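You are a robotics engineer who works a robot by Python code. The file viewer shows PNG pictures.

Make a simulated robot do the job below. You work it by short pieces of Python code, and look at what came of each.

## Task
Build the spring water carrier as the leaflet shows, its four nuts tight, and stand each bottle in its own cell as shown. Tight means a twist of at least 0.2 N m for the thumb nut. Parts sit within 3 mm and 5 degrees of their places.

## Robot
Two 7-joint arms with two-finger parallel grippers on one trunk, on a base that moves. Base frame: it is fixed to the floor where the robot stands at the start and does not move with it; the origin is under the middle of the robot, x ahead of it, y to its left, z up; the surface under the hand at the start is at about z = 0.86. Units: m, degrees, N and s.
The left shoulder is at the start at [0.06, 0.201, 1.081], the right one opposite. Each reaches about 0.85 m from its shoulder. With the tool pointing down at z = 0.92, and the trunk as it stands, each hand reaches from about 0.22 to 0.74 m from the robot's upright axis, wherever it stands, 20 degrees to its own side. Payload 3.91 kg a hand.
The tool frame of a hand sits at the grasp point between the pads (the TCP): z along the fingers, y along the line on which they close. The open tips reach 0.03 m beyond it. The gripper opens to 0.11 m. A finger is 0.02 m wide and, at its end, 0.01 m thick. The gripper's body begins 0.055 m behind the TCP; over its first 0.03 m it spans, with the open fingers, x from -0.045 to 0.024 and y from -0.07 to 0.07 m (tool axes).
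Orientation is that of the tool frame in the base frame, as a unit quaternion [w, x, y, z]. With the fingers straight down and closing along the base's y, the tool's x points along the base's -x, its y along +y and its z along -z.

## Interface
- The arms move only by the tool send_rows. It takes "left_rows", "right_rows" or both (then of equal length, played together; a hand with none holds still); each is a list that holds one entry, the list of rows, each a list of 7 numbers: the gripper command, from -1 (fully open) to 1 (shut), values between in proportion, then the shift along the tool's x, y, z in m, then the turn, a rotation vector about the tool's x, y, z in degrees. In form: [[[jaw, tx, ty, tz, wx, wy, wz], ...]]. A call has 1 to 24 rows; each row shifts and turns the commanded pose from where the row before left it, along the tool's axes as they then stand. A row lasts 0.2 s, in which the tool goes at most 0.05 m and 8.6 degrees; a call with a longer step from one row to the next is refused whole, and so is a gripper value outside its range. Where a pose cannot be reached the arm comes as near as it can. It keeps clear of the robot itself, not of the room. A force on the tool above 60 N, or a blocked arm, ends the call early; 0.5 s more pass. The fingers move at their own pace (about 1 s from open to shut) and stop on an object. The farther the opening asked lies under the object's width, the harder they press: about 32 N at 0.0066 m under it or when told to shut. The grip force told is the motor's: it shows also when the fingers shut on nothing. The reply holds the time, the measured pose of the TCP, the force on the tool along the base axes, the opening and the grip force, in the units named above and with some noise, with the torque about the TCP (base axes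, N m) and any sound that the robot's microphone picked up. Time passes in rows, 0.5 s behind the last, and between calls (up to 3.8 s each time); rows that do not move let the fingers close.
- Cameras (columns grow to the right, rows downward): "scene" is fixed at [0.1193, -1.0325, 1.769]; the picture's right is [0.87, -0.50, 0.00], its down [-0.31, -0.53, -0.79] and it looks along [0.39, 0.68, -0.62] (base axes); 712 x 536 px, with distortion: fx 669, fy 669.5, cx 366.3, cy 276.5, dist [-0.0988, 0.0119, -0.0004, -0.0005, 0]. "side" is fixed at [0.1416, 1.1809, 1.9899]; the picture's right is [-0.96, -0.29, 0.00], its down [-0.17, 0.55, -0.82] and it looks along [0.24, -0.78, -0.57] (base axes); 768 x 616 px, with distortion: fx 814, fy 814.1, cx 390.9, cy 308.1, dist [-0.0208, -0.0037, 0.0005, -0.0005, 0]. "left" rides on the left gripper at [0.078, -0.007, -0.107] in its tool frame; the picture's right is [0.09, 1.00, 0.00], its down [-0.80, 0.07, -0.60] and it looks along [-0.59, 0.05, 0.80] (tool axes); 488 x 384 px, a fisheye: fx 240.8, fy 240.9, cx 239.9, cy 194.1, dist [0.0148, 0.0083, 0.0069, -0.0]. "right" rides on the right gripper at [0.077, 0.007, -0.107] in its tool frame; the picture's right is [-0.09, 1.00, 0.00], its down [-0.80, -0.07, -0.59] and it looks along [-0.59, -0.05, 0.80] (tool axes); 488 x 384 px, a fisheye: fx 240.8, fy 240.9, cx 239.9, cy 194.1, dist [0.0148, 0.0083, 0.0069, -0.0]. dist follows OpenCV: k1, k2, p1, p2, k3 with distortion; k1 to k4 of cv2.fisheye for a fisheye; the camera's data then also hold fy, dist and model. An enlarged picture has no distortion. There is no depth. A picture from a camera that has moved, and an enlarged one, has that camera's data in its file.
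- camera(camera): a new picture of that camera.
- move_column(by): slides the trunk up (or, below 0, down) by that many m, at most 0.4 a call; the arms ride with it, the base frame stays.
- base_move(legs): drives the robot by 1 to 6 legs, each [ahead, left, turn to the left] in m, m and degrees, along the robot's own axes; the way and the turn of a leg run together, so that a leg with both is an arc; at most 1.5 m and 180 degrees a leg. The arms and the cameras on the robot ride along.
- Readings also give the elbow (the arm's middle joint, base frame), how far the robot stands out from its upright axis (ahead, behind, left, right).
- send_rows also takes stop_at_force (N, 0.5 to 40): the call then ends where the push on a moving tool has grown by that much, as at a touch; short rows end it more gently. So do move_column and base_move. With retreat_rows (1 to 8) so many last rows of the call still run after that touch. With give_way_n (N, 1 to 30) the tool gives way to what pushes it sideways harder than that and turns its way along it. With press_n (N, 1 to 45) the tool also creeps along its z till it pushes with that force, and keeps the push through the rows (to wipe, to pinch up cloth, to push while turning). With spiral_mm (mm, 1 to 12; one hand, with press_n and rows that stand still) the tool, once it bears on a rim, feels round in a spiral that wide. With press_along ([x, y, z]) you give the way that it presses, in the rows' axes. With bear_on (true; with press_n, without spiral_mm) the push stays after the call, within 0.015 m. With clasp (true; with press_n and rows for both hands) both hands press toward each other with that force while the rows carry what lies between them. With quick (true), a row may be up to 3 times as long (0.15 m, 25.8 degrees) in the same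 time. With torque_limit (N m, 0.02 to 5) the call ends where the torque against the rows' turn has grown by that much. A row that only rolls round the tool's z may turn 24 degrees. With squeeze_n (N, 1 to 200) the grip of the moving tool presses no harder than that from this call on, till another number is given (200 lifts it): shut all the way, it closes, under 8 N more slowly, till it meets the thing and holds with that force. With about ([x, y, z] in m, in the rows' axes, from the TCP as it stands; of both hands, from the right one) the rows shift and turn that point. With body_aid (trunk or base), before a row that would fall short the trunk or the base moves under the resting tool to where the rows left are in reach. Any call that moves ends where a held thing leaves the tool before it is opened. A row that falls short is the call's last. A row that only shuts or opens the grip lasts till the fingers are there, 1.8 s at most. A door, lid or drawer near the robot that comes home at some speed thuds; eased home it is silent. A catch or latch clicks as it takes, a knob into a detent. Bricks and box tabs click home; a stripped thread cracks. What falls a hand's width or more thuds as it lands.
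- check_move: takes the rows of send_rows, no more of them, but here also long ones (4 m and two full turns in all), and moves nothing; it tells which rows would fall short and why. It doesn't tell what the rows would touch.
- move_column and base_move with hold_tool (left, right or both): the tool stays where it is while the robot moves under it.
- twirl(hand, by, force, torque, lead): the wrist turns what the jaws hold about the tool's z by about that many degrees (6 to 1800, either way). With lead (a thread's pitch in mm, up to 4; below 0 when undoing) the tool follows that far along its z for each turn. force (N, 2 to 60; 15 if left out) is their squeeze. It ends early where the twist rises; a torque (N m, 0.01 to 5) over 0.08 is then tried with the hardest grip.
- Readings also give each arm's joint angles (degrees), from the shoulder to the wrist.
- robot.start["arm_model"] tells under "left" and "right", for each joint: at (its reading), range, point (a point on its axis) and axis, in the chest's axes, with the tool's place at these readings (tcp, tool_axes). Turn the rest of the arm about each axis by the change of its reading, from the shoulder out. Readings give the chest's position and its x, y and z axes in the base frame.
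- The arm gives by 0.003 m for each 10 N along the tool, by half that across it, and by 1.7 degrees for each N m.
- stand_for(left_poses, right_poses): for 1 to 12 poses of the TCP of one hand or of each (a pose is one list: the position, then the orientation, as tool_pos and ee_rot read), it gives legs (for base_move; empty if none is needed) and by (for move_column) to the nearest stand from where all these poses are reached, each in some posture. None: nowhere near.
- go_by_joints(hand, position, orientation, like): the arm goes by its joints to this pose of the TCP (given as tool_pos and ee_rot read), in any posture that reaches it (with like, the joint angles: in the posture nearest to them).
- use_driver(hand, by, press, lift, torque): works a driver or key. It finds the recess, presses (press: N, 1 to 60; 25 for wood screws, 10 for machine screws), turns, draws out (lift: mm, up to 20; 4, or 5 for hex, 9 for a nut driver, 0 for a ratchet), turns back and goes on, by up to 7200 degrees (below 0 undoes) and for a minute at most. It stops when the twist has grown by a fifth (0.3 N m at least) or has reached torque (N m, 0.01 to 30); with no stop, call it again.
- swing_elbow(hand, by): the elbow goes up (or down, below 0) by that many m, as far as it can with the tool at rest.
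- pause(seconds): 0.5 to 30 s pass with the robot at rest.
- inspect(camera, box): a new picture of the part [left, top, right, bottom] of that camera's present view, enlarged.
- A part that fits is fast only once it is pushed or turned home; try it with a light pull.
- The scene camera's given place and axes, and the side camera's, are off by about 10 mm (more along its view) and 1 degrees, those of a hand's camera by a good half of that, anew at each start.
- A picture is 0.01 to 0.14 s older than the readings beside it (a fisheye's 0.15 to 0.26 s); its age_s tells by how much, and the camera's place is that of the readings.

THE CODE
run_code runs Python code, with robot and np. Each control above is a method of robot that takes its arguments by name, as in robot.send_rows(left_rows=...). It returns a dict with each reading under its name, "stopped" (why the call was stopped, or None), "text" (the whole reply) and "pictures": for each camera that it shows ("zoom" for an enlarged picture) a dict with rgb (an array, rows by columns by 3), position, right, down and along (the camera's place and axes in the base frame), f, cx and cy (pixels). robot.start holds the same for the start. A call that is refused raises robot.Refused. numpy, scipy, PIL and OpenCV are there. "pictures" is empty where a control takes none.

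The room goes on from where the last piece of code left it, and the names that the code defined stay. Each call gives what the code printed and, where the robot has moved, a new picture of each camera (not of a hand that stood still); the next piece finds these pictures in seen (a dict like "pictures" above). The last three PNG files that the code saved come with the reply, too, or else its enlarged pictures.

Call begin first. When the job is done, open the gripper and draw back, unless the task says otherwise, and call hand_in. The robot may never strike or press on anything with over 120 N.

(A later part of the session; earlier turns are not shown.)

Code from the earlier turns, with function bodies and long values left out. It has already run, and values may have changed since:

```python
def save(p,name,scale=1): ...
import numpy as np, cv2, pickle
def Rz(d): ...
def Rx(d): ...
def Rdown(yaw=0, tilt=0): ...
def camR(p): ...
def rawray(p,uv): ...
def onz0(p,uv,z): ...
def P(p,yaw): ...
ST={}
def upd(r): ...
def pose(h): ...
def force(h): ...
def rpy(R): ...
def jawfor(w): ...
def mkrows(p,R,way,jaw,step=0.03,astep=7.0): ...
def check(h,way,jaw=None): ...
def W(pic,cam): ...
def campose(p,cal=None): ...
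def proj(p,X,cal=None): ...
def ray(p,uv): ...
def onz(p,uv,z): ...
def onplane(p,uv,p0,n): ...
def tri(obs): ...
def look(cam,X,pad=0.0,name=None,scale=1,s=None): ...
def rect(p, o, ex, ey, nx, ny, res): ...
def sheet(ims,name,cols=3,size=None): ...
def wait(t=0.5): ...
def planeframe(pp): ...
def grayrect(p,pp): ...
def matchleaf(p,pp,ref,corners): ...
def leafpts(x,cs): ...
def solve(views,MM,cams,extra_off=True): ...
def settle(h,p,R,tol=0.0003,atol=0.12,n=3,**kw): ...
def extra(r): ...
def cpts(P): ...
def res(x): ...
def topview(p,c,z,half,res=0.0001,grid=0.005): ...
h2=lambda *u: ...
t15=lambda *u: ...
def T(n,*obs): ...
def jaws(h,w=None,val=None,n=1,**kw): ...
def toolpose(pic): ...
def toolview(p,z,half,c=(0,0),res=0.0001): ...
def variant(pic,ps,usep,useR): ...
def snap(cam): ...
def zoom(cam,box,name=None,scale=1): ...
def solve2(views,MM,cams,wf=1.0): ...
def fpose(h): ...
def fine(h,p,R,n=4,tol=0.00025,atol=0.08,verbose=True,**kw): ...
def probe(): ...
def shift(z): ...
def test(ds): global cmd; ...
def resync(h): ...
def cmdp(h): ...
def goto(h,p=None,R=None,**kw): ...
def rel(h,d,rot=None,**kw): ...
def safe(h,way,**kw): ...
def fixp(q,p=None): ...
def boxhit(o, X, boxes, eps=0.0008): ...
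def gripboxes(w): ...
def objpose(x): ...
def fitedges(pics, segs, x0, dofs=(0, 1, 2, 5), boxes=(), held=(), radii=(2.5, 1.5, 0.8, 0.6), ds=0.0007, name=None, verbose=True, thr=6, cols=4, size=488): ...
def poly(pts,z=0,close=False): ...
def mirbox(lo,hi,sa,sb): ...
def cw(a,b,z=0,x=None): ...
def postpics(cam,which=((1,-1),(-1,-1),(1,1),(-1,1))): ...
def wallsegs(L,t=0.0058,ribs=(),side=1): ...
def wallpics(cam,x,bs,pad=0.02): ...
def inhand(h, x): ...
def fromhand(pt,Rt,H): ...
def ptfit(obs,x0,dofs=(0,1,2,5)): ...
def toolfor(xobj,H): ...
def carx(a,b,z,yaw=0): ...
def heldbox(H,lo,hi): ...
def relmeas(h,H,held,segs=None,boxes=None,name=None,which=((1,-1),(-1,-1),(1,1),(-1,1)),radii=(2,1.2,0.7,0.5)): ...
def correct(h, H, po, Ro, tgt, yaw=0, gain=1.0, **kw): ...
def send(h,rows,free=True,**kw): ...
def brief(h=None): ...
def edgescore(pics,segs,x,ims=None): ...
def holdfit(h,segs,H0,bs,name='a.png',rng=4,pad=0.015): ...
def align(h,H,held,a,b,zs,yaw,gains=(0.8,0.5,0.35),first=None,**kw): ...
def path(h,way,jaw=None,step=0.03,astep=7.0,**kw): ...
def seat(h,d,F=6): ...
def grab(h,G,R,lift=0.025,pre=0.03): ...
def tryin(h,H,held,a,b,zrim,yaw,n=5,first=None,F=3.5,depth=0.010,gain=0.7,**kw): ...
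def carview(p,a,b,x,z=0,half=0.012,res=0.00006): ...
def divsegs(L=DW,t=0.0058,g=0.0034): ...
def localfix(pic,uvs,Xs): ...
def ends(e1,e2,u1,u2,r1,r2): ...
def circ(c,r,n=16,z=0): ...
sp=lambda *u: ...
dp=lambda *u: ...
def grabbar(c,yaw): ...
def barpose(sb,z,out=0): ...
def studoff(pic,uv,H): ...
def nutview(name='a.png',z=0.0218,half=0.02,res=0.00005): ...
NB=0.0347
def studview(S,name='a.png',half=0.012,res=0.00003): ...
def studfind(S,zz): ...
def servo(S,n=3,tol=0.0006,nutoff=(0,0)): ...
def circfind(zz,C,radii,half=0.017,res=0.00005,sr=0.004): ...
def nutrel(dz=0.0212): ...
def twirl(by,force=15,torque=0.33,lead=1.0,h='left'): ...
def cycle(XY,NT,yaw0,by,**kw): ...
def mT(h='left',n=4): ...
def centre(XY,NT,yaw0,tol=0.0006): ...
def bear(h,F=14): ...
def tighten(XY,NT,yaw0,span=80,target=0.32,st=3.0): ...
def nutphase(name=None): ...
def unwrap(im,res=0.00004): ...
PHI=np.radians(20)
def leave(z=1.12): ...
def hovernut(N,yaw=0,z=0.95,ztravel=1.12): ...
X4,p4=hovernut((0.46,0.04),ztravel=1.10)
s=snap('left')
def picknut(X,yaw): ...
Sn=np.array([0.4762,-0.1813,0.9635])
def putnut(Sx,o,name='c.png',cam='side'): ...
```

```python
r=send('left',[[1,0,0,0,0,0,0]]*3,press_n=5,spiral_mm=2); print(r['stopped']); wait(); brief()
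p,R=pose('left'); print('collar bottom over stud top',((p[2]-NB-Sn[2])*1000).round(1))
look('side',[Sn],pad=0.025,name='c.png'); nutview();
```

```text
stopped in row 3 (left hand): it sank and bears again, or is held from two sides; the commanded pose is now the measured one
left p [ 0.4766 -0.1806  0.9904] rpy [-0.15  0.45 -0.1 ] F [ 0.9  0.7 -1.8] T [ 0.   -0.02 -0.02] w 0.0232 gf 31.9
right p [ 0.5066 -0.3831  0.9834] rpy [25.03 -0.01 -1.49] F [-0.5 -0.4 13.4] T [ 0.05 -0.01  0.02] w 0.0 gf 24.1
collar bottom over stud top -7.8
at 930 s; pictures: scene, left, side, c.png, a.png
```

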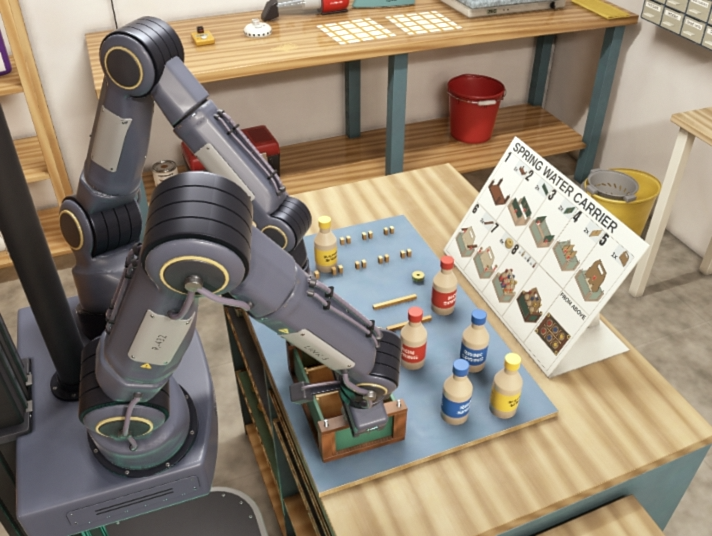

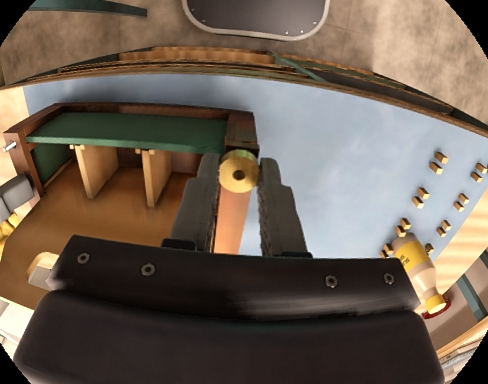

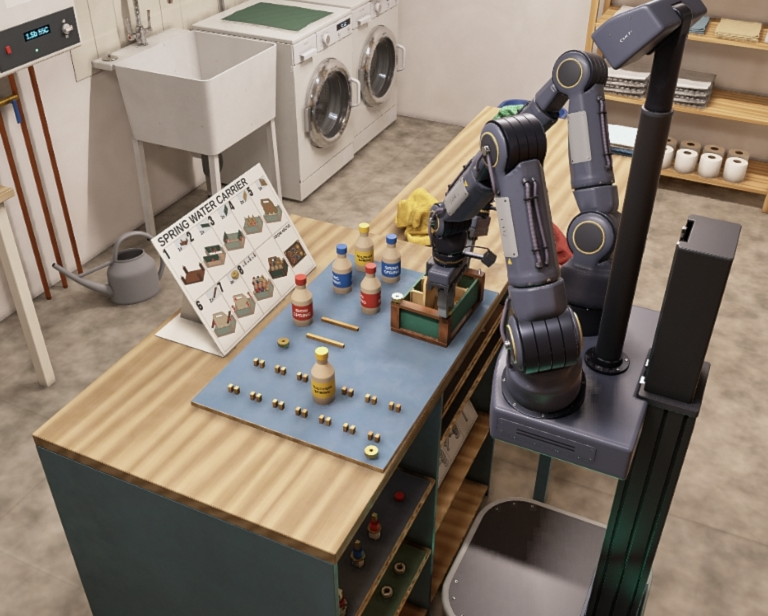

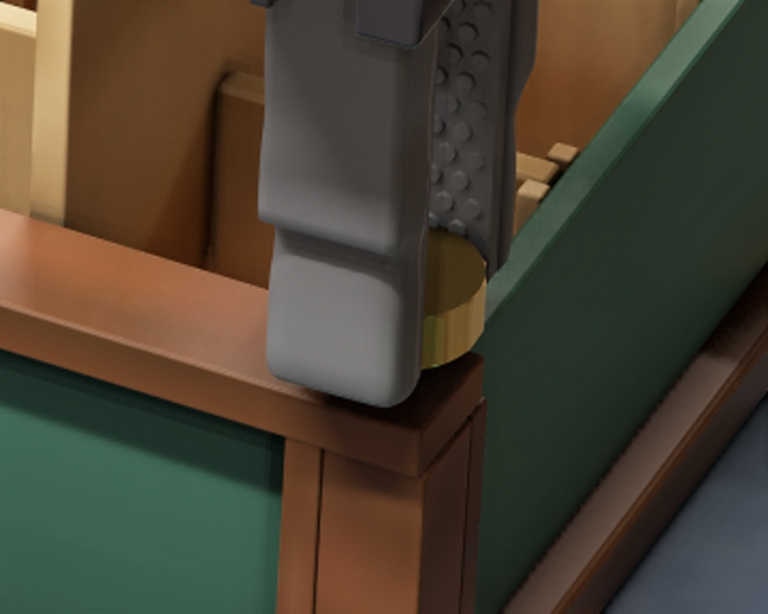

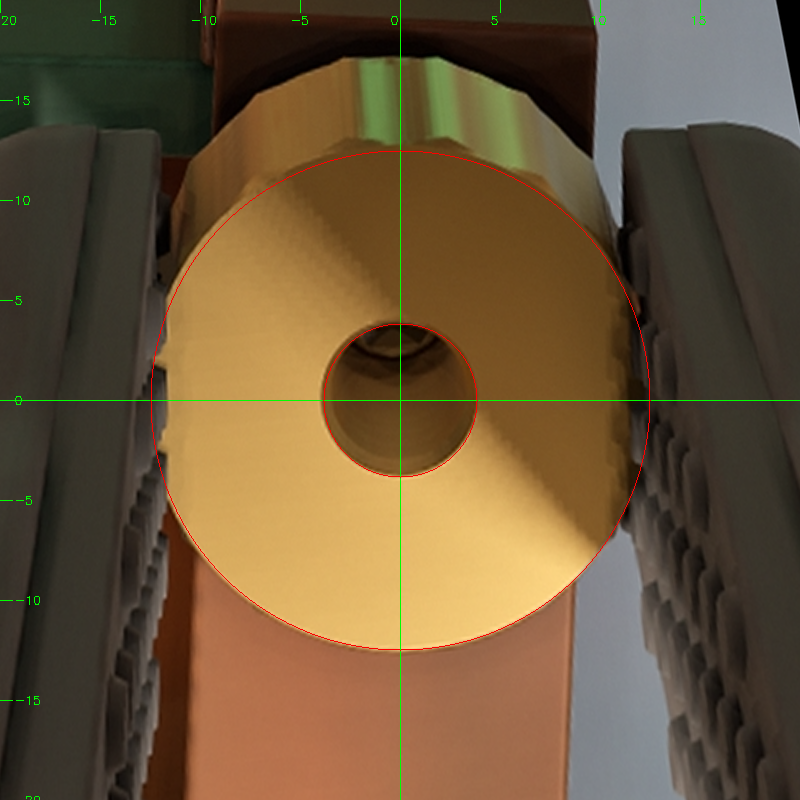

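```python
r=send('left',[[1,0,0,0,0,0,0]]*3,press_n=2.5); brief('left')
r=send('left',[[1,0,0,0.00002,0,0,8]]*11,free=False,stop_at_force=8); brief('left'); print(r['stopped'])
look('side',[Sn+[0.03,-0.02,0.07]],pad=0.08,name='c.png')
jaws('left',0.039); wait()
def rundown(XY,NT,yaw0,n=20,by=100,force=30):
    XY=np.array(XY,float)
    for i in range(n):
        r,X=cycle(XY,NT,yaw0,by,force=force,torque=0.3); XY=0.5*XY+0.5*X[:2]
        m=float(r['fingers rolled']); NT=max(0.9654,NT-m/360*0.001)
        if r['stopped']: break
    return XY,NT,r
XY,NT,r=rundown((0.4755,-0.1812),0.9695,12,n=4)
nutview();
```

```text
left p [ 0.4766 -0.1806  0.9904] rpy [-0.15  0.45 -0.1 ] F [0.1 1.1 3.8] T [0.02 0.01 0.02] w 0.0232 gf 31.9
left p [ 0.4755 -0.1828  0.9912] rpy [ -0.4   -0.1  -88.15] F [-2.4 -1.2  3.6] T [0.   0.04 0.03] w 0.0232 gf 32.2
None
  nut [ 0.4759 -0.1819  0.9689] rel mm [0.1 1.  0. ]  twirl: fingers rolled: 100.0 | strokes: 2 stopped None p [ 0.4741 -0.1817  0.9902] yaw -88.1 t 945.0
  nut [ 0.4752 -0.1811  0.9695] rel mm [-0.6 -0.6  0. ]  twirl: fingers rolled: 100.0 | strokes: 2 stopped None p [ 0.4745 -0.1806  0.9918] yaw -88.1 t 954.3
  nut [ 0.4751 -0.1819  0.9677] rel mm [-0.3  0.1  0. ]  twirl: fingers rolled: 100.0 | strokes: 2 stopped None p [ 0.4749 -0.1831  0.9907] yaw -88.0 t 963.5
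  nut [ 0.4754 -0.1814  0.9685] rel mm [-0.6 -0.6  0. ]  twirl: fingers rolled: 100.0 | strokes: 2 stopped None p [ 0.4746 -0.1817  0.9889] yaw -88.3 t 973.1
at 973 s; pictures: scene, left, side, c.png, a.png
```

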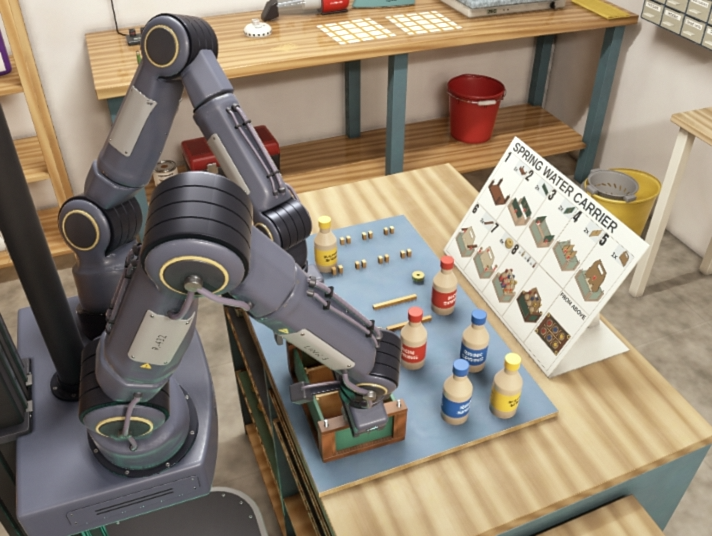

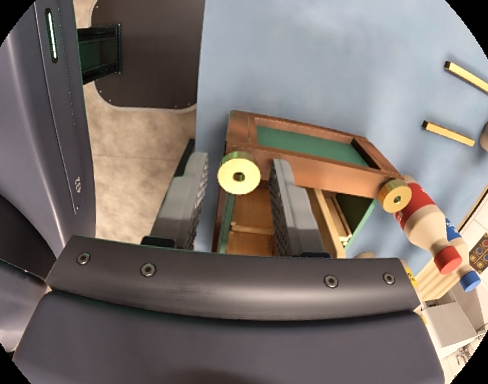

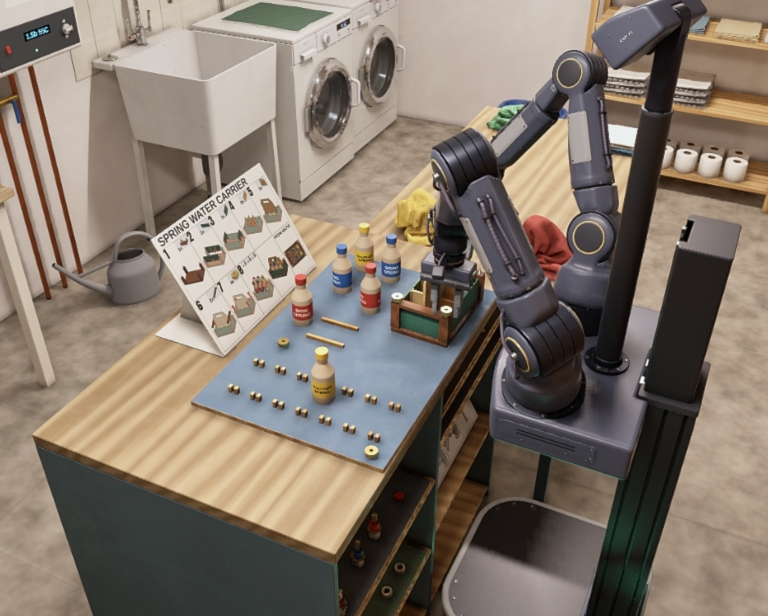

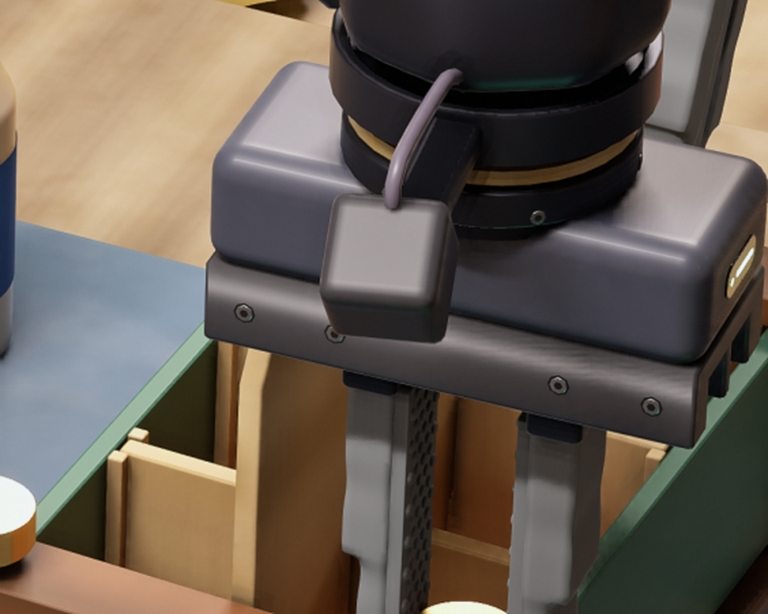

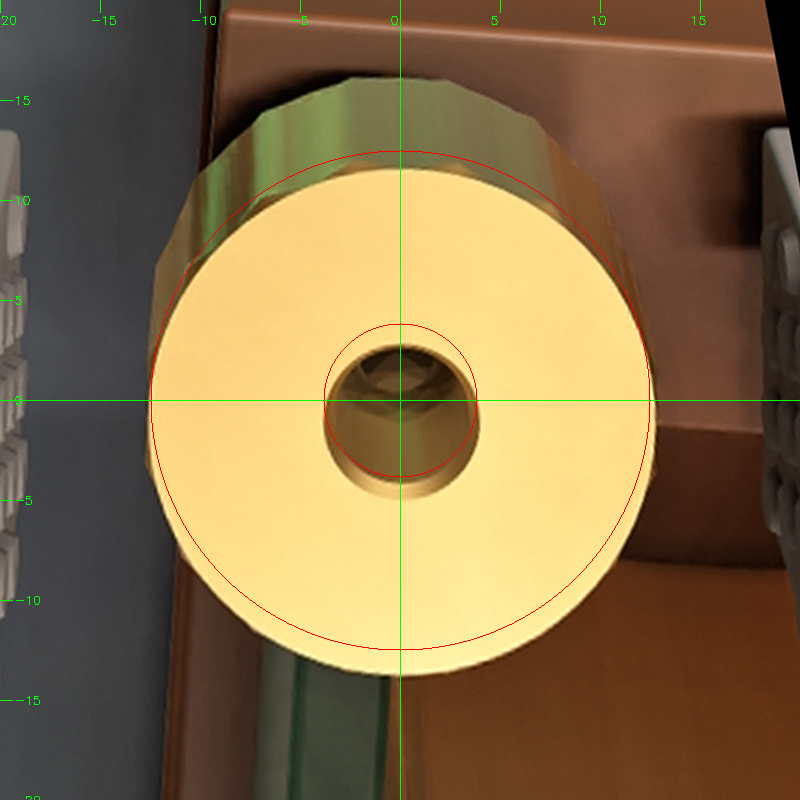

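```python
XY,NT,r=rundown(XY,NT,12,n=16)
print(XY,NT); brief()
nutview(); look('side',[Sn],pad=0.025,name='c.png');
```

```text
nut [ 0.475  -0.1805  0.9695] rel mm [-1.6 -0.4  0. ]  twirl: fingers rolled: 100.0 | strokes: 2 stopped None p [ 0.4748 -0.1824  0.9901] yaw -88.0 t 982.8
  nut [ 0.4751 -0.1821  0.9684] rel mm [ 0.3 -1.8  0. ]  twirl: fingers rolled: 100.0 | strokes: 2 stopped None p [ 0.4752 -0.1817  0.9898] yaw -88.5 t 992.6
  nut [ 0.4746 -0.1812  0.9678] rel mm [-0.25 -0.05  0.  ]  twirl: fingers rolled: 100.0 | strokes: 2 stopped None p [ 0.4742 -0.1822  0.9884] yaw -88.1 t 1001.7
  nut [ 0.4755 -0.181   0.9674] rel mm [ 0.45 -0.15  0.  ]  twirl: fingers rolled: 100.0 | strokes: 2 stopped None p [ 0.4765 -0.1823  0.9886] yaw -88.1 t 1010.7
  nut [ 0.4749 -0.1821  0.9679] rel mm [ 1.3 -1.2  0. ]  twirl: fingers rolled: 100.0 | strokes: 2 stopped None p [ 0.4756 -0.1812  0.9882] yaw -88.0 t 1020.6
  nut [ 0.4741 -0.1823  0.9675] rel mm [ 0.05 -0.3   0.  ]  twirl: fingers rolled: 100.0 | strokes: 2 stopped None p [ 0.4741 -0.1822  0.9887] yaw -88.0 t 1029.5
  nut [ 0.4747 -0.182   0.9673] rel mm [ 0.05 -0.65  0.  ]  twirl: fingers rolled: 100.0 | strokes: 2 stopped None p [ 0.4749 -0.1819  0.988 ] yaw -88.0 t 1038.5
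  nut [ 0.4747 -0.1821  0.9672] rel mm [0.45 0.3  0.  ]  twirl: fingers rolled: 100.0 | strokes: 2 stopped None p [ 0.4738 -0.1824  0.9897] yaw -88.2 t 1047.7
  nut [ 0.4753 -0.1814  0.9665] rel mm [ 0.5 -0.2  0. ]  twirl: fingers rolled: 100.0 | strokes: 2 stopped None p [ 0.4743 -0.1815  0.9872] yaw -88.1 t 1056.8
  nut [ 0.4755 -0.1818  0.9658] rel mm [ 0.2 -0.3  0. ]  twirl: fingers rolled: 100.0 | strokes: 2 stopped None p [ 0.4755 -0.1825  0.9873] yaw -88.1 t 1065.7
  nut [ 0.475  -0.1814  0.9653] rel mm [1.45 0.35 0.  ]  twirl: fingers rolled: 100.0 | strokes: 2 stopped None p [ 0.4742 -0.1813  0.9863] yaw -88.0 t 1075.2
  nut [ 0.476  -0.181   0.9659] rel mm [-0.4   0.45  0.  ]  twirl: fingers rolled: 54.0 | strokes: 2 | stopped: the twist at the wrist rose to the torque asked for stopped the twist at the wrist rose to the torque asked for p [ 0.4763 -0.1813  0.9885] yaw -20.8 t 1091.3
[ 0.4756 -0.1813] 0.9654
left p [ 0.4763 -0.1813  0.9885] rpy [  0.16   0.28 -20.82] F [ 0.2 -0.3 -0.7] T [0.02 0.02 0.02] w 0.0382 gf 0.0
right p [ 0.5065 -0.3832  0.9834] rpy [24.92 -0.05 -1.38] F [ 0.1 -0.9 12.7] T [ 0.1  -0.    0.01] w 0.0 gf 23.9
at 1091 s; pictures: scene, left, side, a.png, c.png
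```

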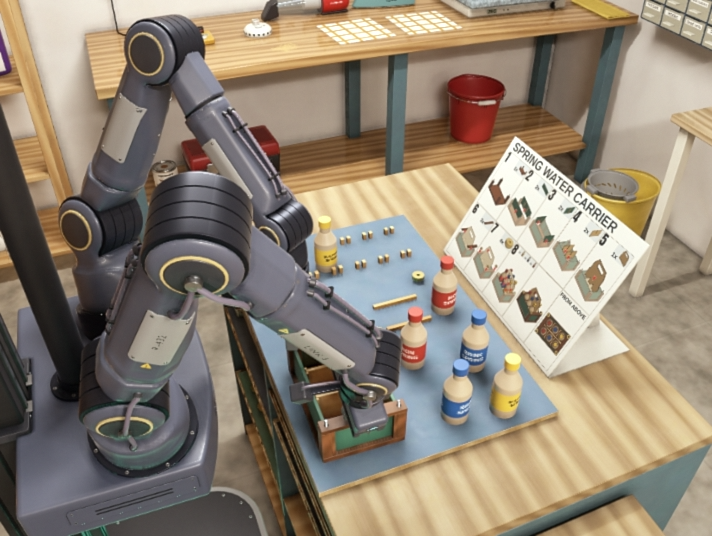

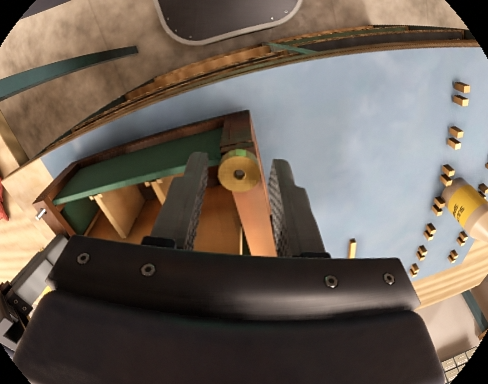

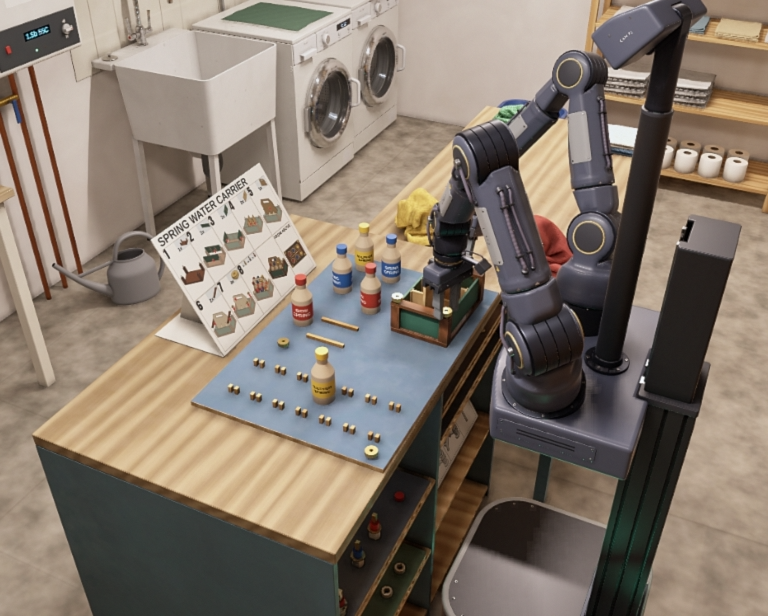

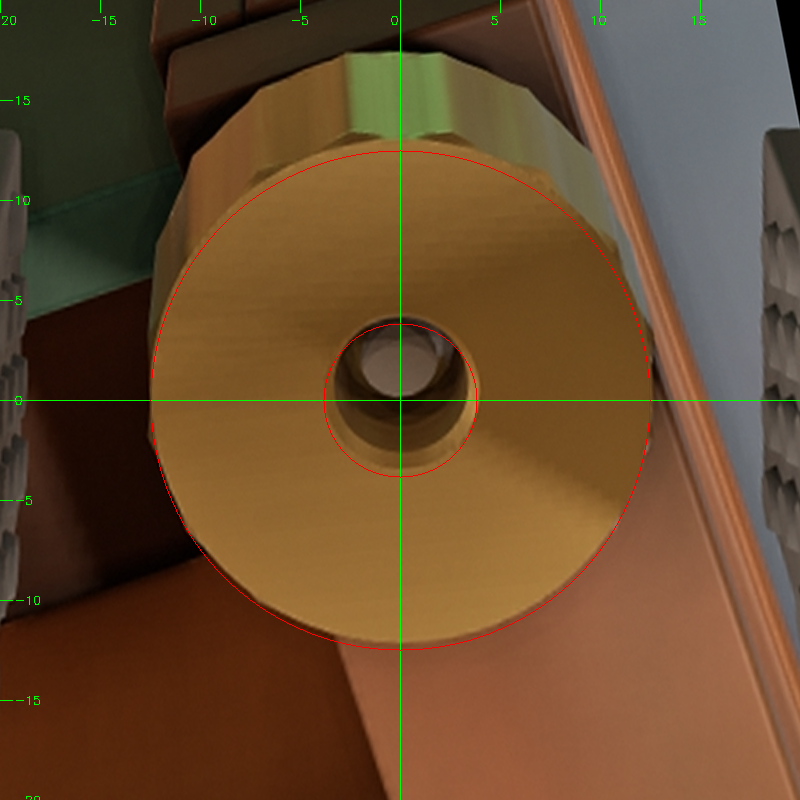

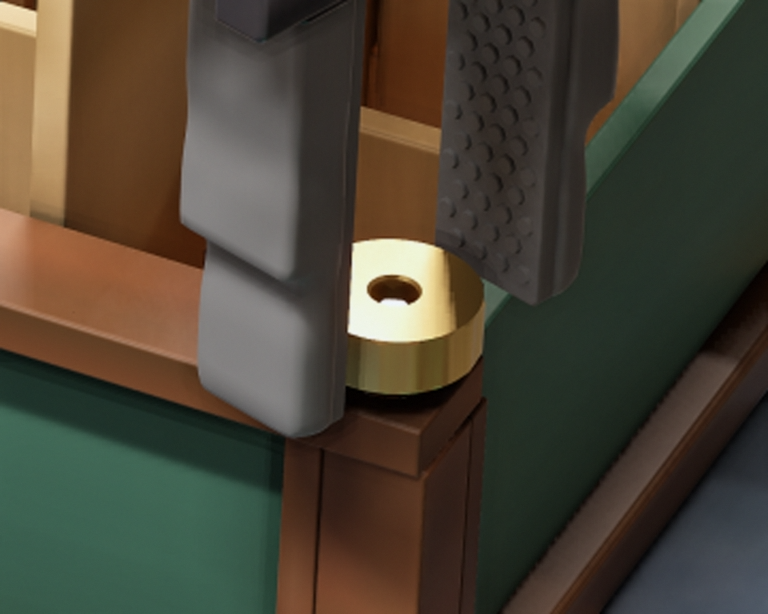

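```python
def final(XY,yaw0,n=3,tq=0.4):
    global PHI
    PHI=np.radians(90-yaw0)
    X=centre(XY,0.9652,yaw0); L=[nutphase()]
    for i in range(n):
        r=twirl(70,force=40,torque=tq)
        X=centre(X[:2],0.9652,yaw0); L.append(nutphase())
    save(np.vstack([unwrap(i) for i in L]),'a.png'); sheet([L[0],L[-1]],'b.png',2,800); brief(); return X
X2=final(XY,0)
```

```text
nut [ 0.476  -0.1816  0.9649] rel mm [1.75 0.3  0.  ]
  nut [ 0.4756 -0.1821  0.9647] rel mm [ 0.3 -0.   0. ]
  twirl: fingers rolled: 47.0 | strokes: 2 | stopped: the twist at the wrist rose to the torque asked for stopped the twist at the wrist rose to the torque asked for p [ 0.4755 -0.1823  0.9867] yaw -10.5 t 1108.2
  nut [ 0.4748 -0.182   0.9653] rel mm [ 0.4  -0.65  0.  ]
  nut [ 0.4751 -0.1816  0.9664] rel mm [-0.95 -0.1   0.  ]
  nut [ 0.4756 -0.1817  0.9653] rel mm [ 0.3 -0.3  0. ]
  twirl: fingers rolled: 11.0 | strokes: 2 | stopped: the twist at the wrist rose to the torque asked for stopped the twist at the wrist rose to the torque asked for p [ 0.4754 -0.181   0.9863] yaw -17.7 t 1123.0
  nut [ 0.4755 -0.1809  0.9651] rel mm [0.45 0.15 0.  ]
  twirl: fingers rolled: 21.0 | strokes: 2 | stopped: the twist at the wrist rose to the torque asked for stopped the twist at the wrist rose to the torque asked for p [ 0.4756 -0.1812  0.9862] yaw -23.8 t 1136.1
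  nut [ 0.476  -0.1819  0.9653] rel mm [ 0.4  -0.75  0.  ]
  nut [ 0.4756 -0.1819  0.966 ] rel mm [-0.05 -0.35  0.  ]
left p [ 0.4758 -0.1814  0.9874] rpy [-0.11 -0.12  0.01] F [ 0.2 -0.3 -0.3] T [ 0.04 -0.01 -0.02] w 0.0394 gf 0.1
right p [ 0.5066 -0.3833  0.9834] rpy [24.92 -0.05 -1.38] F [ 0.3 -0.8 13. ] T [0.06 0.01 0.02] w 0.0 gf 24.1
at 1139 s; pictures: scene, left, side, a.png, b.png
```

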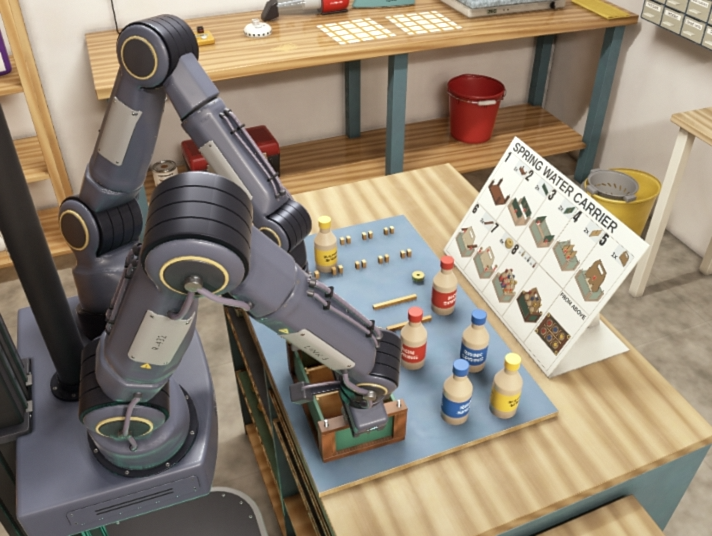

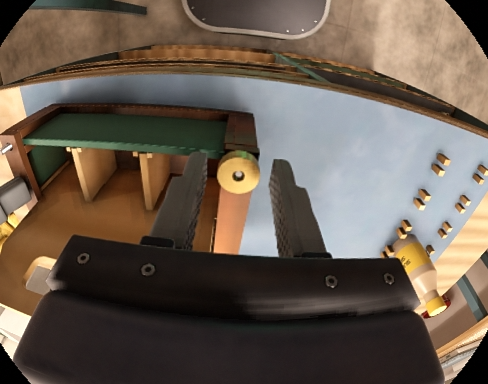

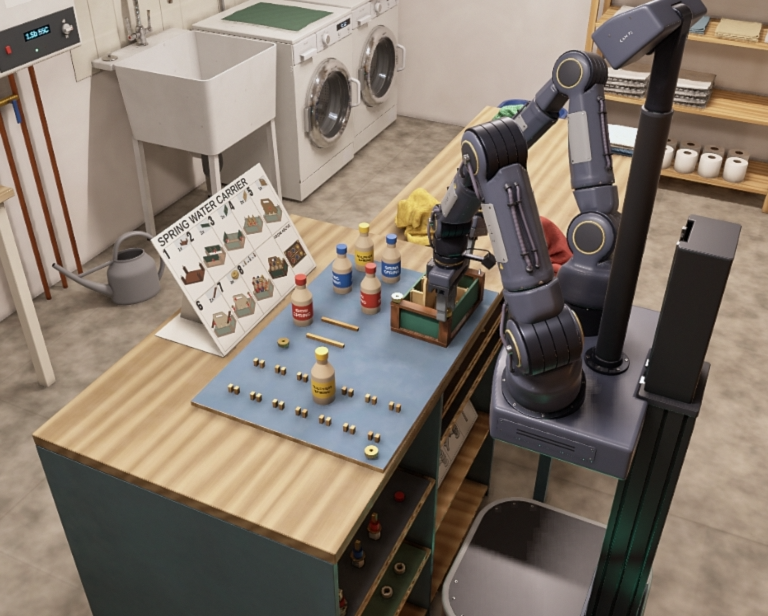

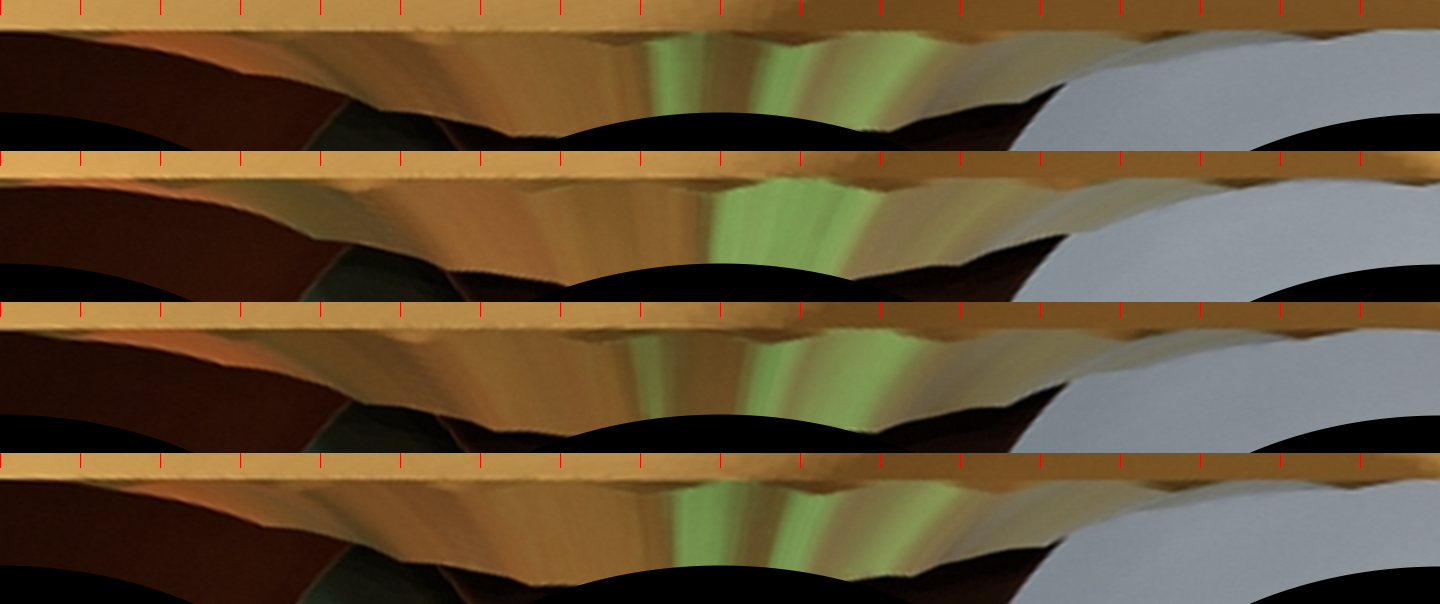

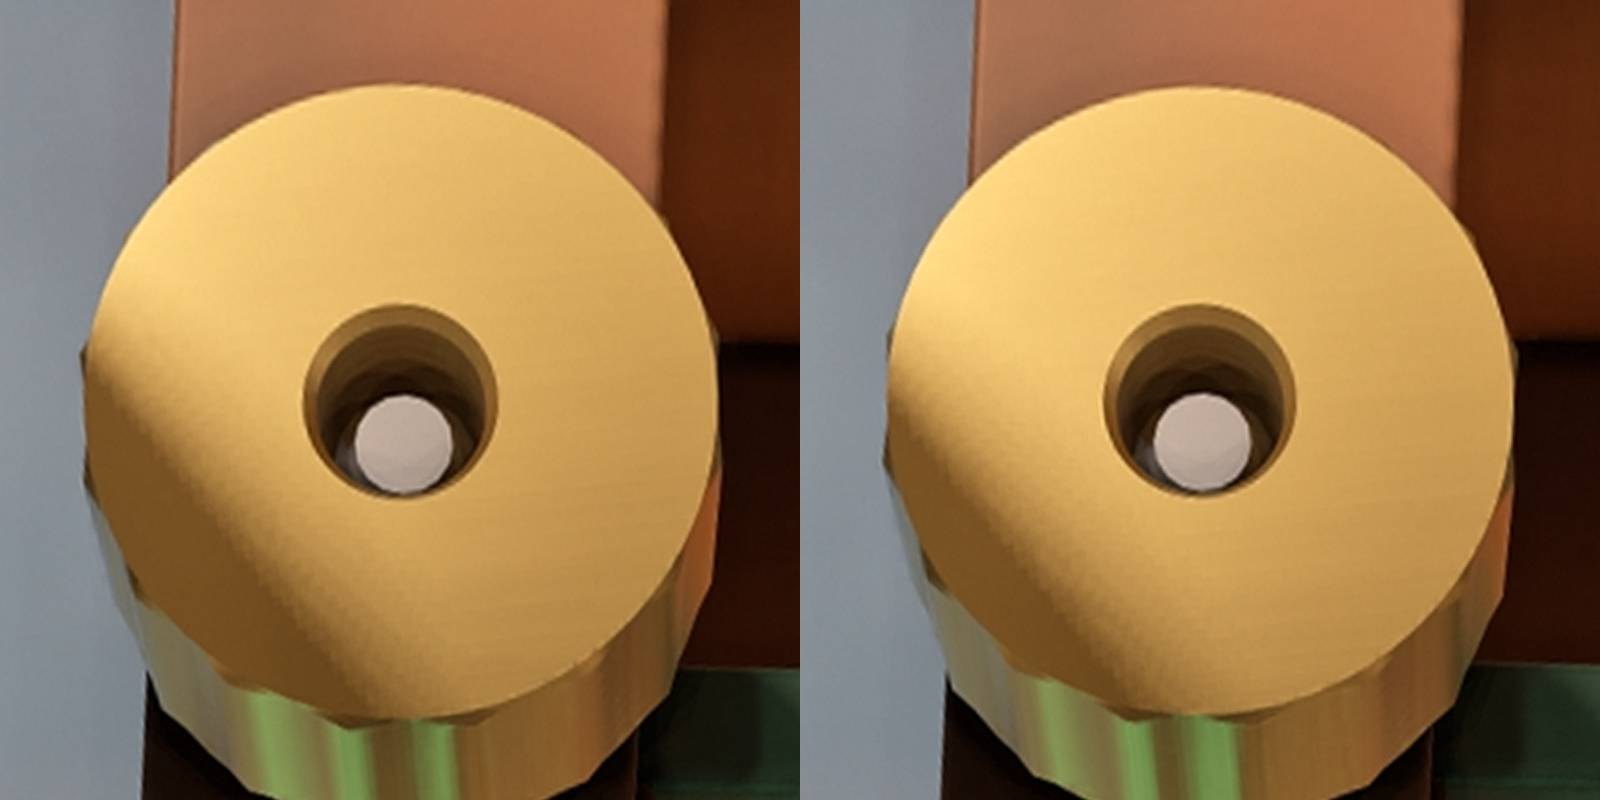

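```python
def statictest(XY,yaw0,steps=10,st=2.0,target=0.3):
    global PHI
    PHI=np.radians(90-yaw0)
    X=centre(XY,0.9650,yaw0); L=[nutphase()]
    F0,T0=mT(n=6); print('free',F0.round(2),T0.round(3))
    send('left',[[1,0,0,0,0,0,0]],squeeze_n=200)
    for i in range(steps):
        r=send('left',[[1,0,0,0,0,0,st/2]]*2,free=False); t1=force('left')[1][2]; Ts=[]
        for k in range(4): wait(0.5); Ts.append(force('left')[1][2])
        print(i,'yaw',rpy(pose('left')[1])[2].round(1),'F',force('left')[0].round(1),'Tz',t1,np.round(Ts,2),'w',ST['left_gripper_width'])
        if np.mean(Ts)>target: break
    jaws('left',0.039); wait()
    X=centre(X[:2],0.9650,yaw0); L.append(nutphase())
    save(np.vstack([unwrap(i) for i in L]),'a.png'); return X
X2=statictest(X2[:2],0)
```

```text
nut [ 0.4756 -0.1819  0.966 ] rel mm [-0.05 -0.35  0.  ]
free [-0.17 -0.23  0.32] [-0.011 -0.018 -0.012]
0 yaw -1.7 F [0.5 1.7 1.6] Tz 0.21 [0.14 0.14 0.09 0.1 ] w 0.0247
1 yaw -3.8 F [-0.7  0.4  2.1] Tz 0.21 [0.16 0.12 0.11 0.06] w 0.0247
2 yaw -5.8 F [0.1 2.5 1.4] Tz 0.19 [0.11 0.12 0.09 0.12] w 0.0247
3 yaw -7.5 F [0.6 0.6 1.5] Tz 0.16 [0.11 0.08 0.08 0.12] w 0.0247
4 yaw -9.9 F [-1.7  2.5  1.7] Tz 0.12 [0.08 0.05 0.01 0.1 ] w 0.0245
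5 yaw -12.0 F [-0.1  0.4  1.8] Tz 0.1 [0.02 0.05 0.02 0.  ] w 0.0246
6 yaw -14.1 F [-0.6  0.6 -0.3] Tz 0.08 [0.07 0.04 0.   0.  ] w 0.0246
7 yaw -15.9 F [-0.   0.8  0.6] Tz 0.0 [ 0.02 -0.02 -0.02 -0.01] w 0.024
8 yaw -18.0 F [-0.2  1.3  1.6] Tz -0.05 [-0.05 -0.05 -0.03 -0.05] w 0.0239
9 yaw -20.0 F [-0.2  1.3  1.6] Tz -0.04 [-0.03 -0.04 -0.06 -0.05] w 0.0237
  nut [ 0.4752 -0.1819  0.9663] rel mm [0.1  0.05 0.  ]
at 1173 s; pictures: scene, side, a.png
```

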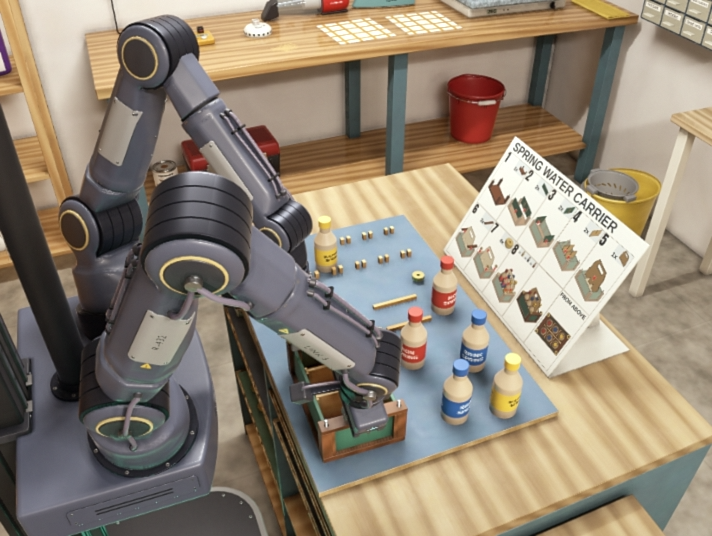

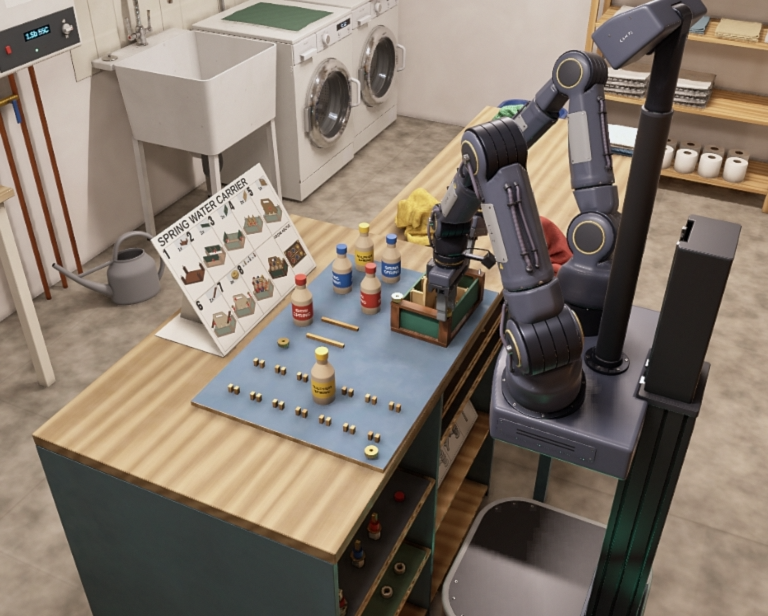

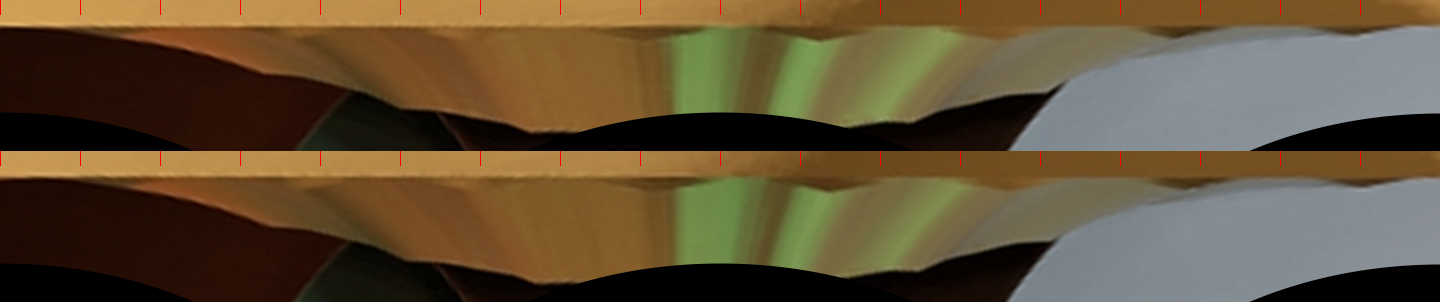

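```python
X2=statictest(X2[:2],18,steps=14,st=2.0)
```

```text
nut [ 0.4766 -0.1813  0.9645] rel mm [0.55 0.35 0.  ]
  nut [ 0.4765 -0.1817  0.9645] rel mm [0.55 0.05 0.  ]
free [0.45 0.02 0.05] [0.002 0.    0.007]
0 yaw 16.1 F [-0.6 -3.   1.1] Tz 0.34 [0.19 0.17 0.12 0.1 ] w 0.0233
1 yaw 14.1 F [0.2 0.2 0.6] Tz 0.44 [0.15 0.18 0.17 0.03] w 0.0233
2 yaw 12.1 F [ 1.6 -1.4  0.2] Tz 0.43 [0.23 0.16 0.17 0.11] w 0.0233
3 yaw 10.0 F [-0.6  1.1 -0.7] Tz 0.45 [0.18 0.11 0.08 0.16] w 0.0234
4 yaw 7.9 F [ 0.3  0.6 -0.3] Tz 0.46 [0.21 0.15 0.13 0.08] w 0.0234
5 yaw 6.1 F [ 0.2  0.3 -0.1] Tz 0.48 [0.26 0.14 0.12 0.13] w 0.0234
6 yaw 4.1 F [0.4 0.1 0.9] Tz 0.5 [0.23 0.13 0.13 0.17] w 0.0234
7 yaw 2.1 F [-0.7  0.8  0.7] Tz 0.47 [0.23 0.15 0.12 0.12] w 0.0234
8 yaw 0.0 F [-0.   0.1  0.2] Tz 0.46 [0.24 0.15 0.13 0.17] w 0.0235
9 yaw -1.9 F [ 2.9 -0.3 -0.9] Tz 0.43 [0.16 0.19 0.14 0.16] w 0.0232
10 yaw -3.9 F [-0.1  0.3  0.7] Tz 0.48 [0.2  0.15 0.14 0.18] w 0.0236
11 yaw -6.0 F [-0.2  1.4  1.1] Tz 0.43 [0.21 0.14 0.14 0.14] w 0.0237
12 yaw -7.9 F [1.1 1.1 1.2] Tz 0.39 [0.23 0.16 0.13 0.13] w 0.0238
13 yaw -9.9 F [-0.5  0.5  1.2] Tz 0.42 [0.22 0.15 0.15 0.17] w 0.0239
  nut [ 0.4765 -0.1816  0.9651] rel mm [0.7 0.1 0. ]
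  nut [ 0.4768 -0.1811  0.9651] rel mm [-0.6 -0.   0. ]
at 1221 s; pictures: scene, left, side, a.png
```

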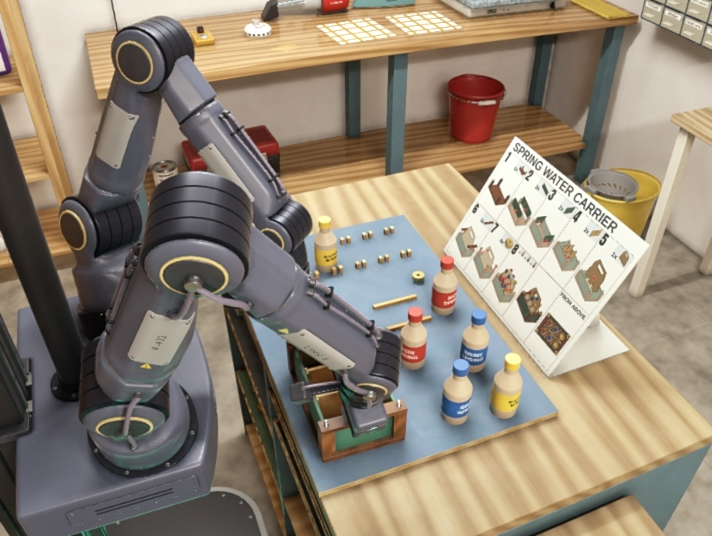

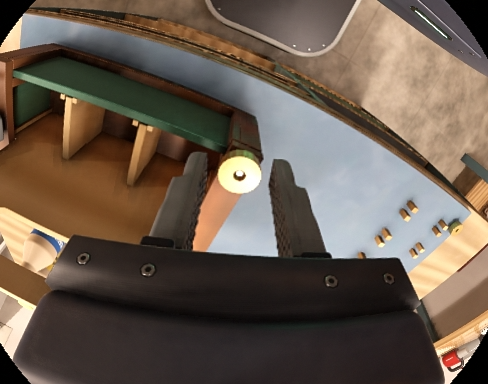

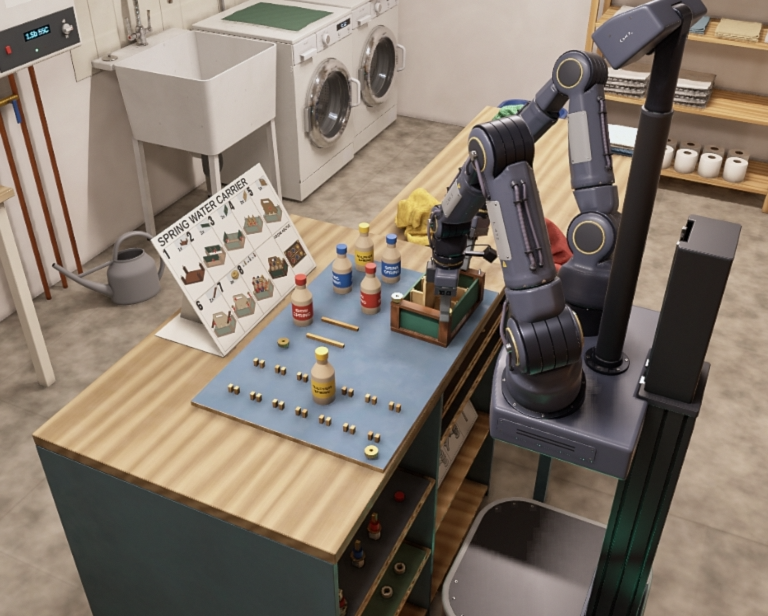

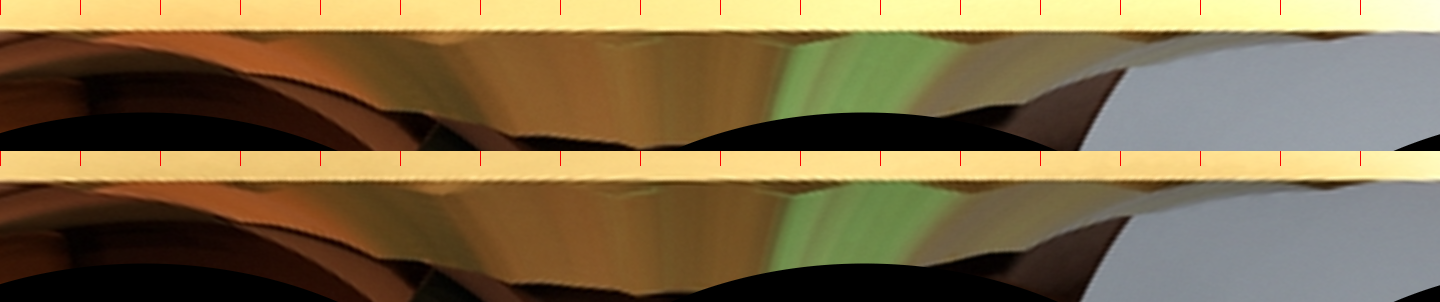

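```python
leave(1.10)
resync('right')
r=rel('right',(0,-0.002,0.02),step=0.005); brief('right')
p,R=cmdp('right')
safe('right',[(p+[0,-0.04,0.10],R),(np.array([0.36,-0.58,1.15]),Rz(-20)@Rx(12)@Rdown(0)),(np.array([0.25,-0.70,1.15]),Rdown(-45))],step=0.035); brief('right')
X3,p3=hovernut((0.4696,0.2005),ztravel=1.10); brief()
```

```text
resync [ 0.6 -1.9 -5.6] [0.1  0.21 0.16]
right p [ 0.507  -0.3872  0.9978] rpy [24.91  0.17 -1.33] F [ 0.6  0.1 -1. ] T [0.   0.   0.01] w 0.0 gf 24.3
right p [ 0.2499 -0.6981  1.149 ] rpy [  0.26   0.   -45.14] F [-0.4  0.1 -0.6] T [-0.03  0.01  0.01] w 0.0 gf 24.1
nut [0.468  0.1995 0.886 ] tool [0.4683 0.2012 0.9499] cmd [0.4694 0.2005 0.95  ]
left p [0.4686 0.2007 0.9503] rpy [-0.01  0.11  0.12] F [0.3 0.  1.2] T [-0.02 -0.01  0.  ] w 0.0401 gf 0.1
right p [ 0.2494 -0.6968  1.1481] rpy [  0.05  -0.1  -44.99] F [-0.8  0.1  0.3] T [0.   0.04 0.  ] w 0.0 gf 24.0
at 1233 s; pictures: scene, right, left, side, a.png
```

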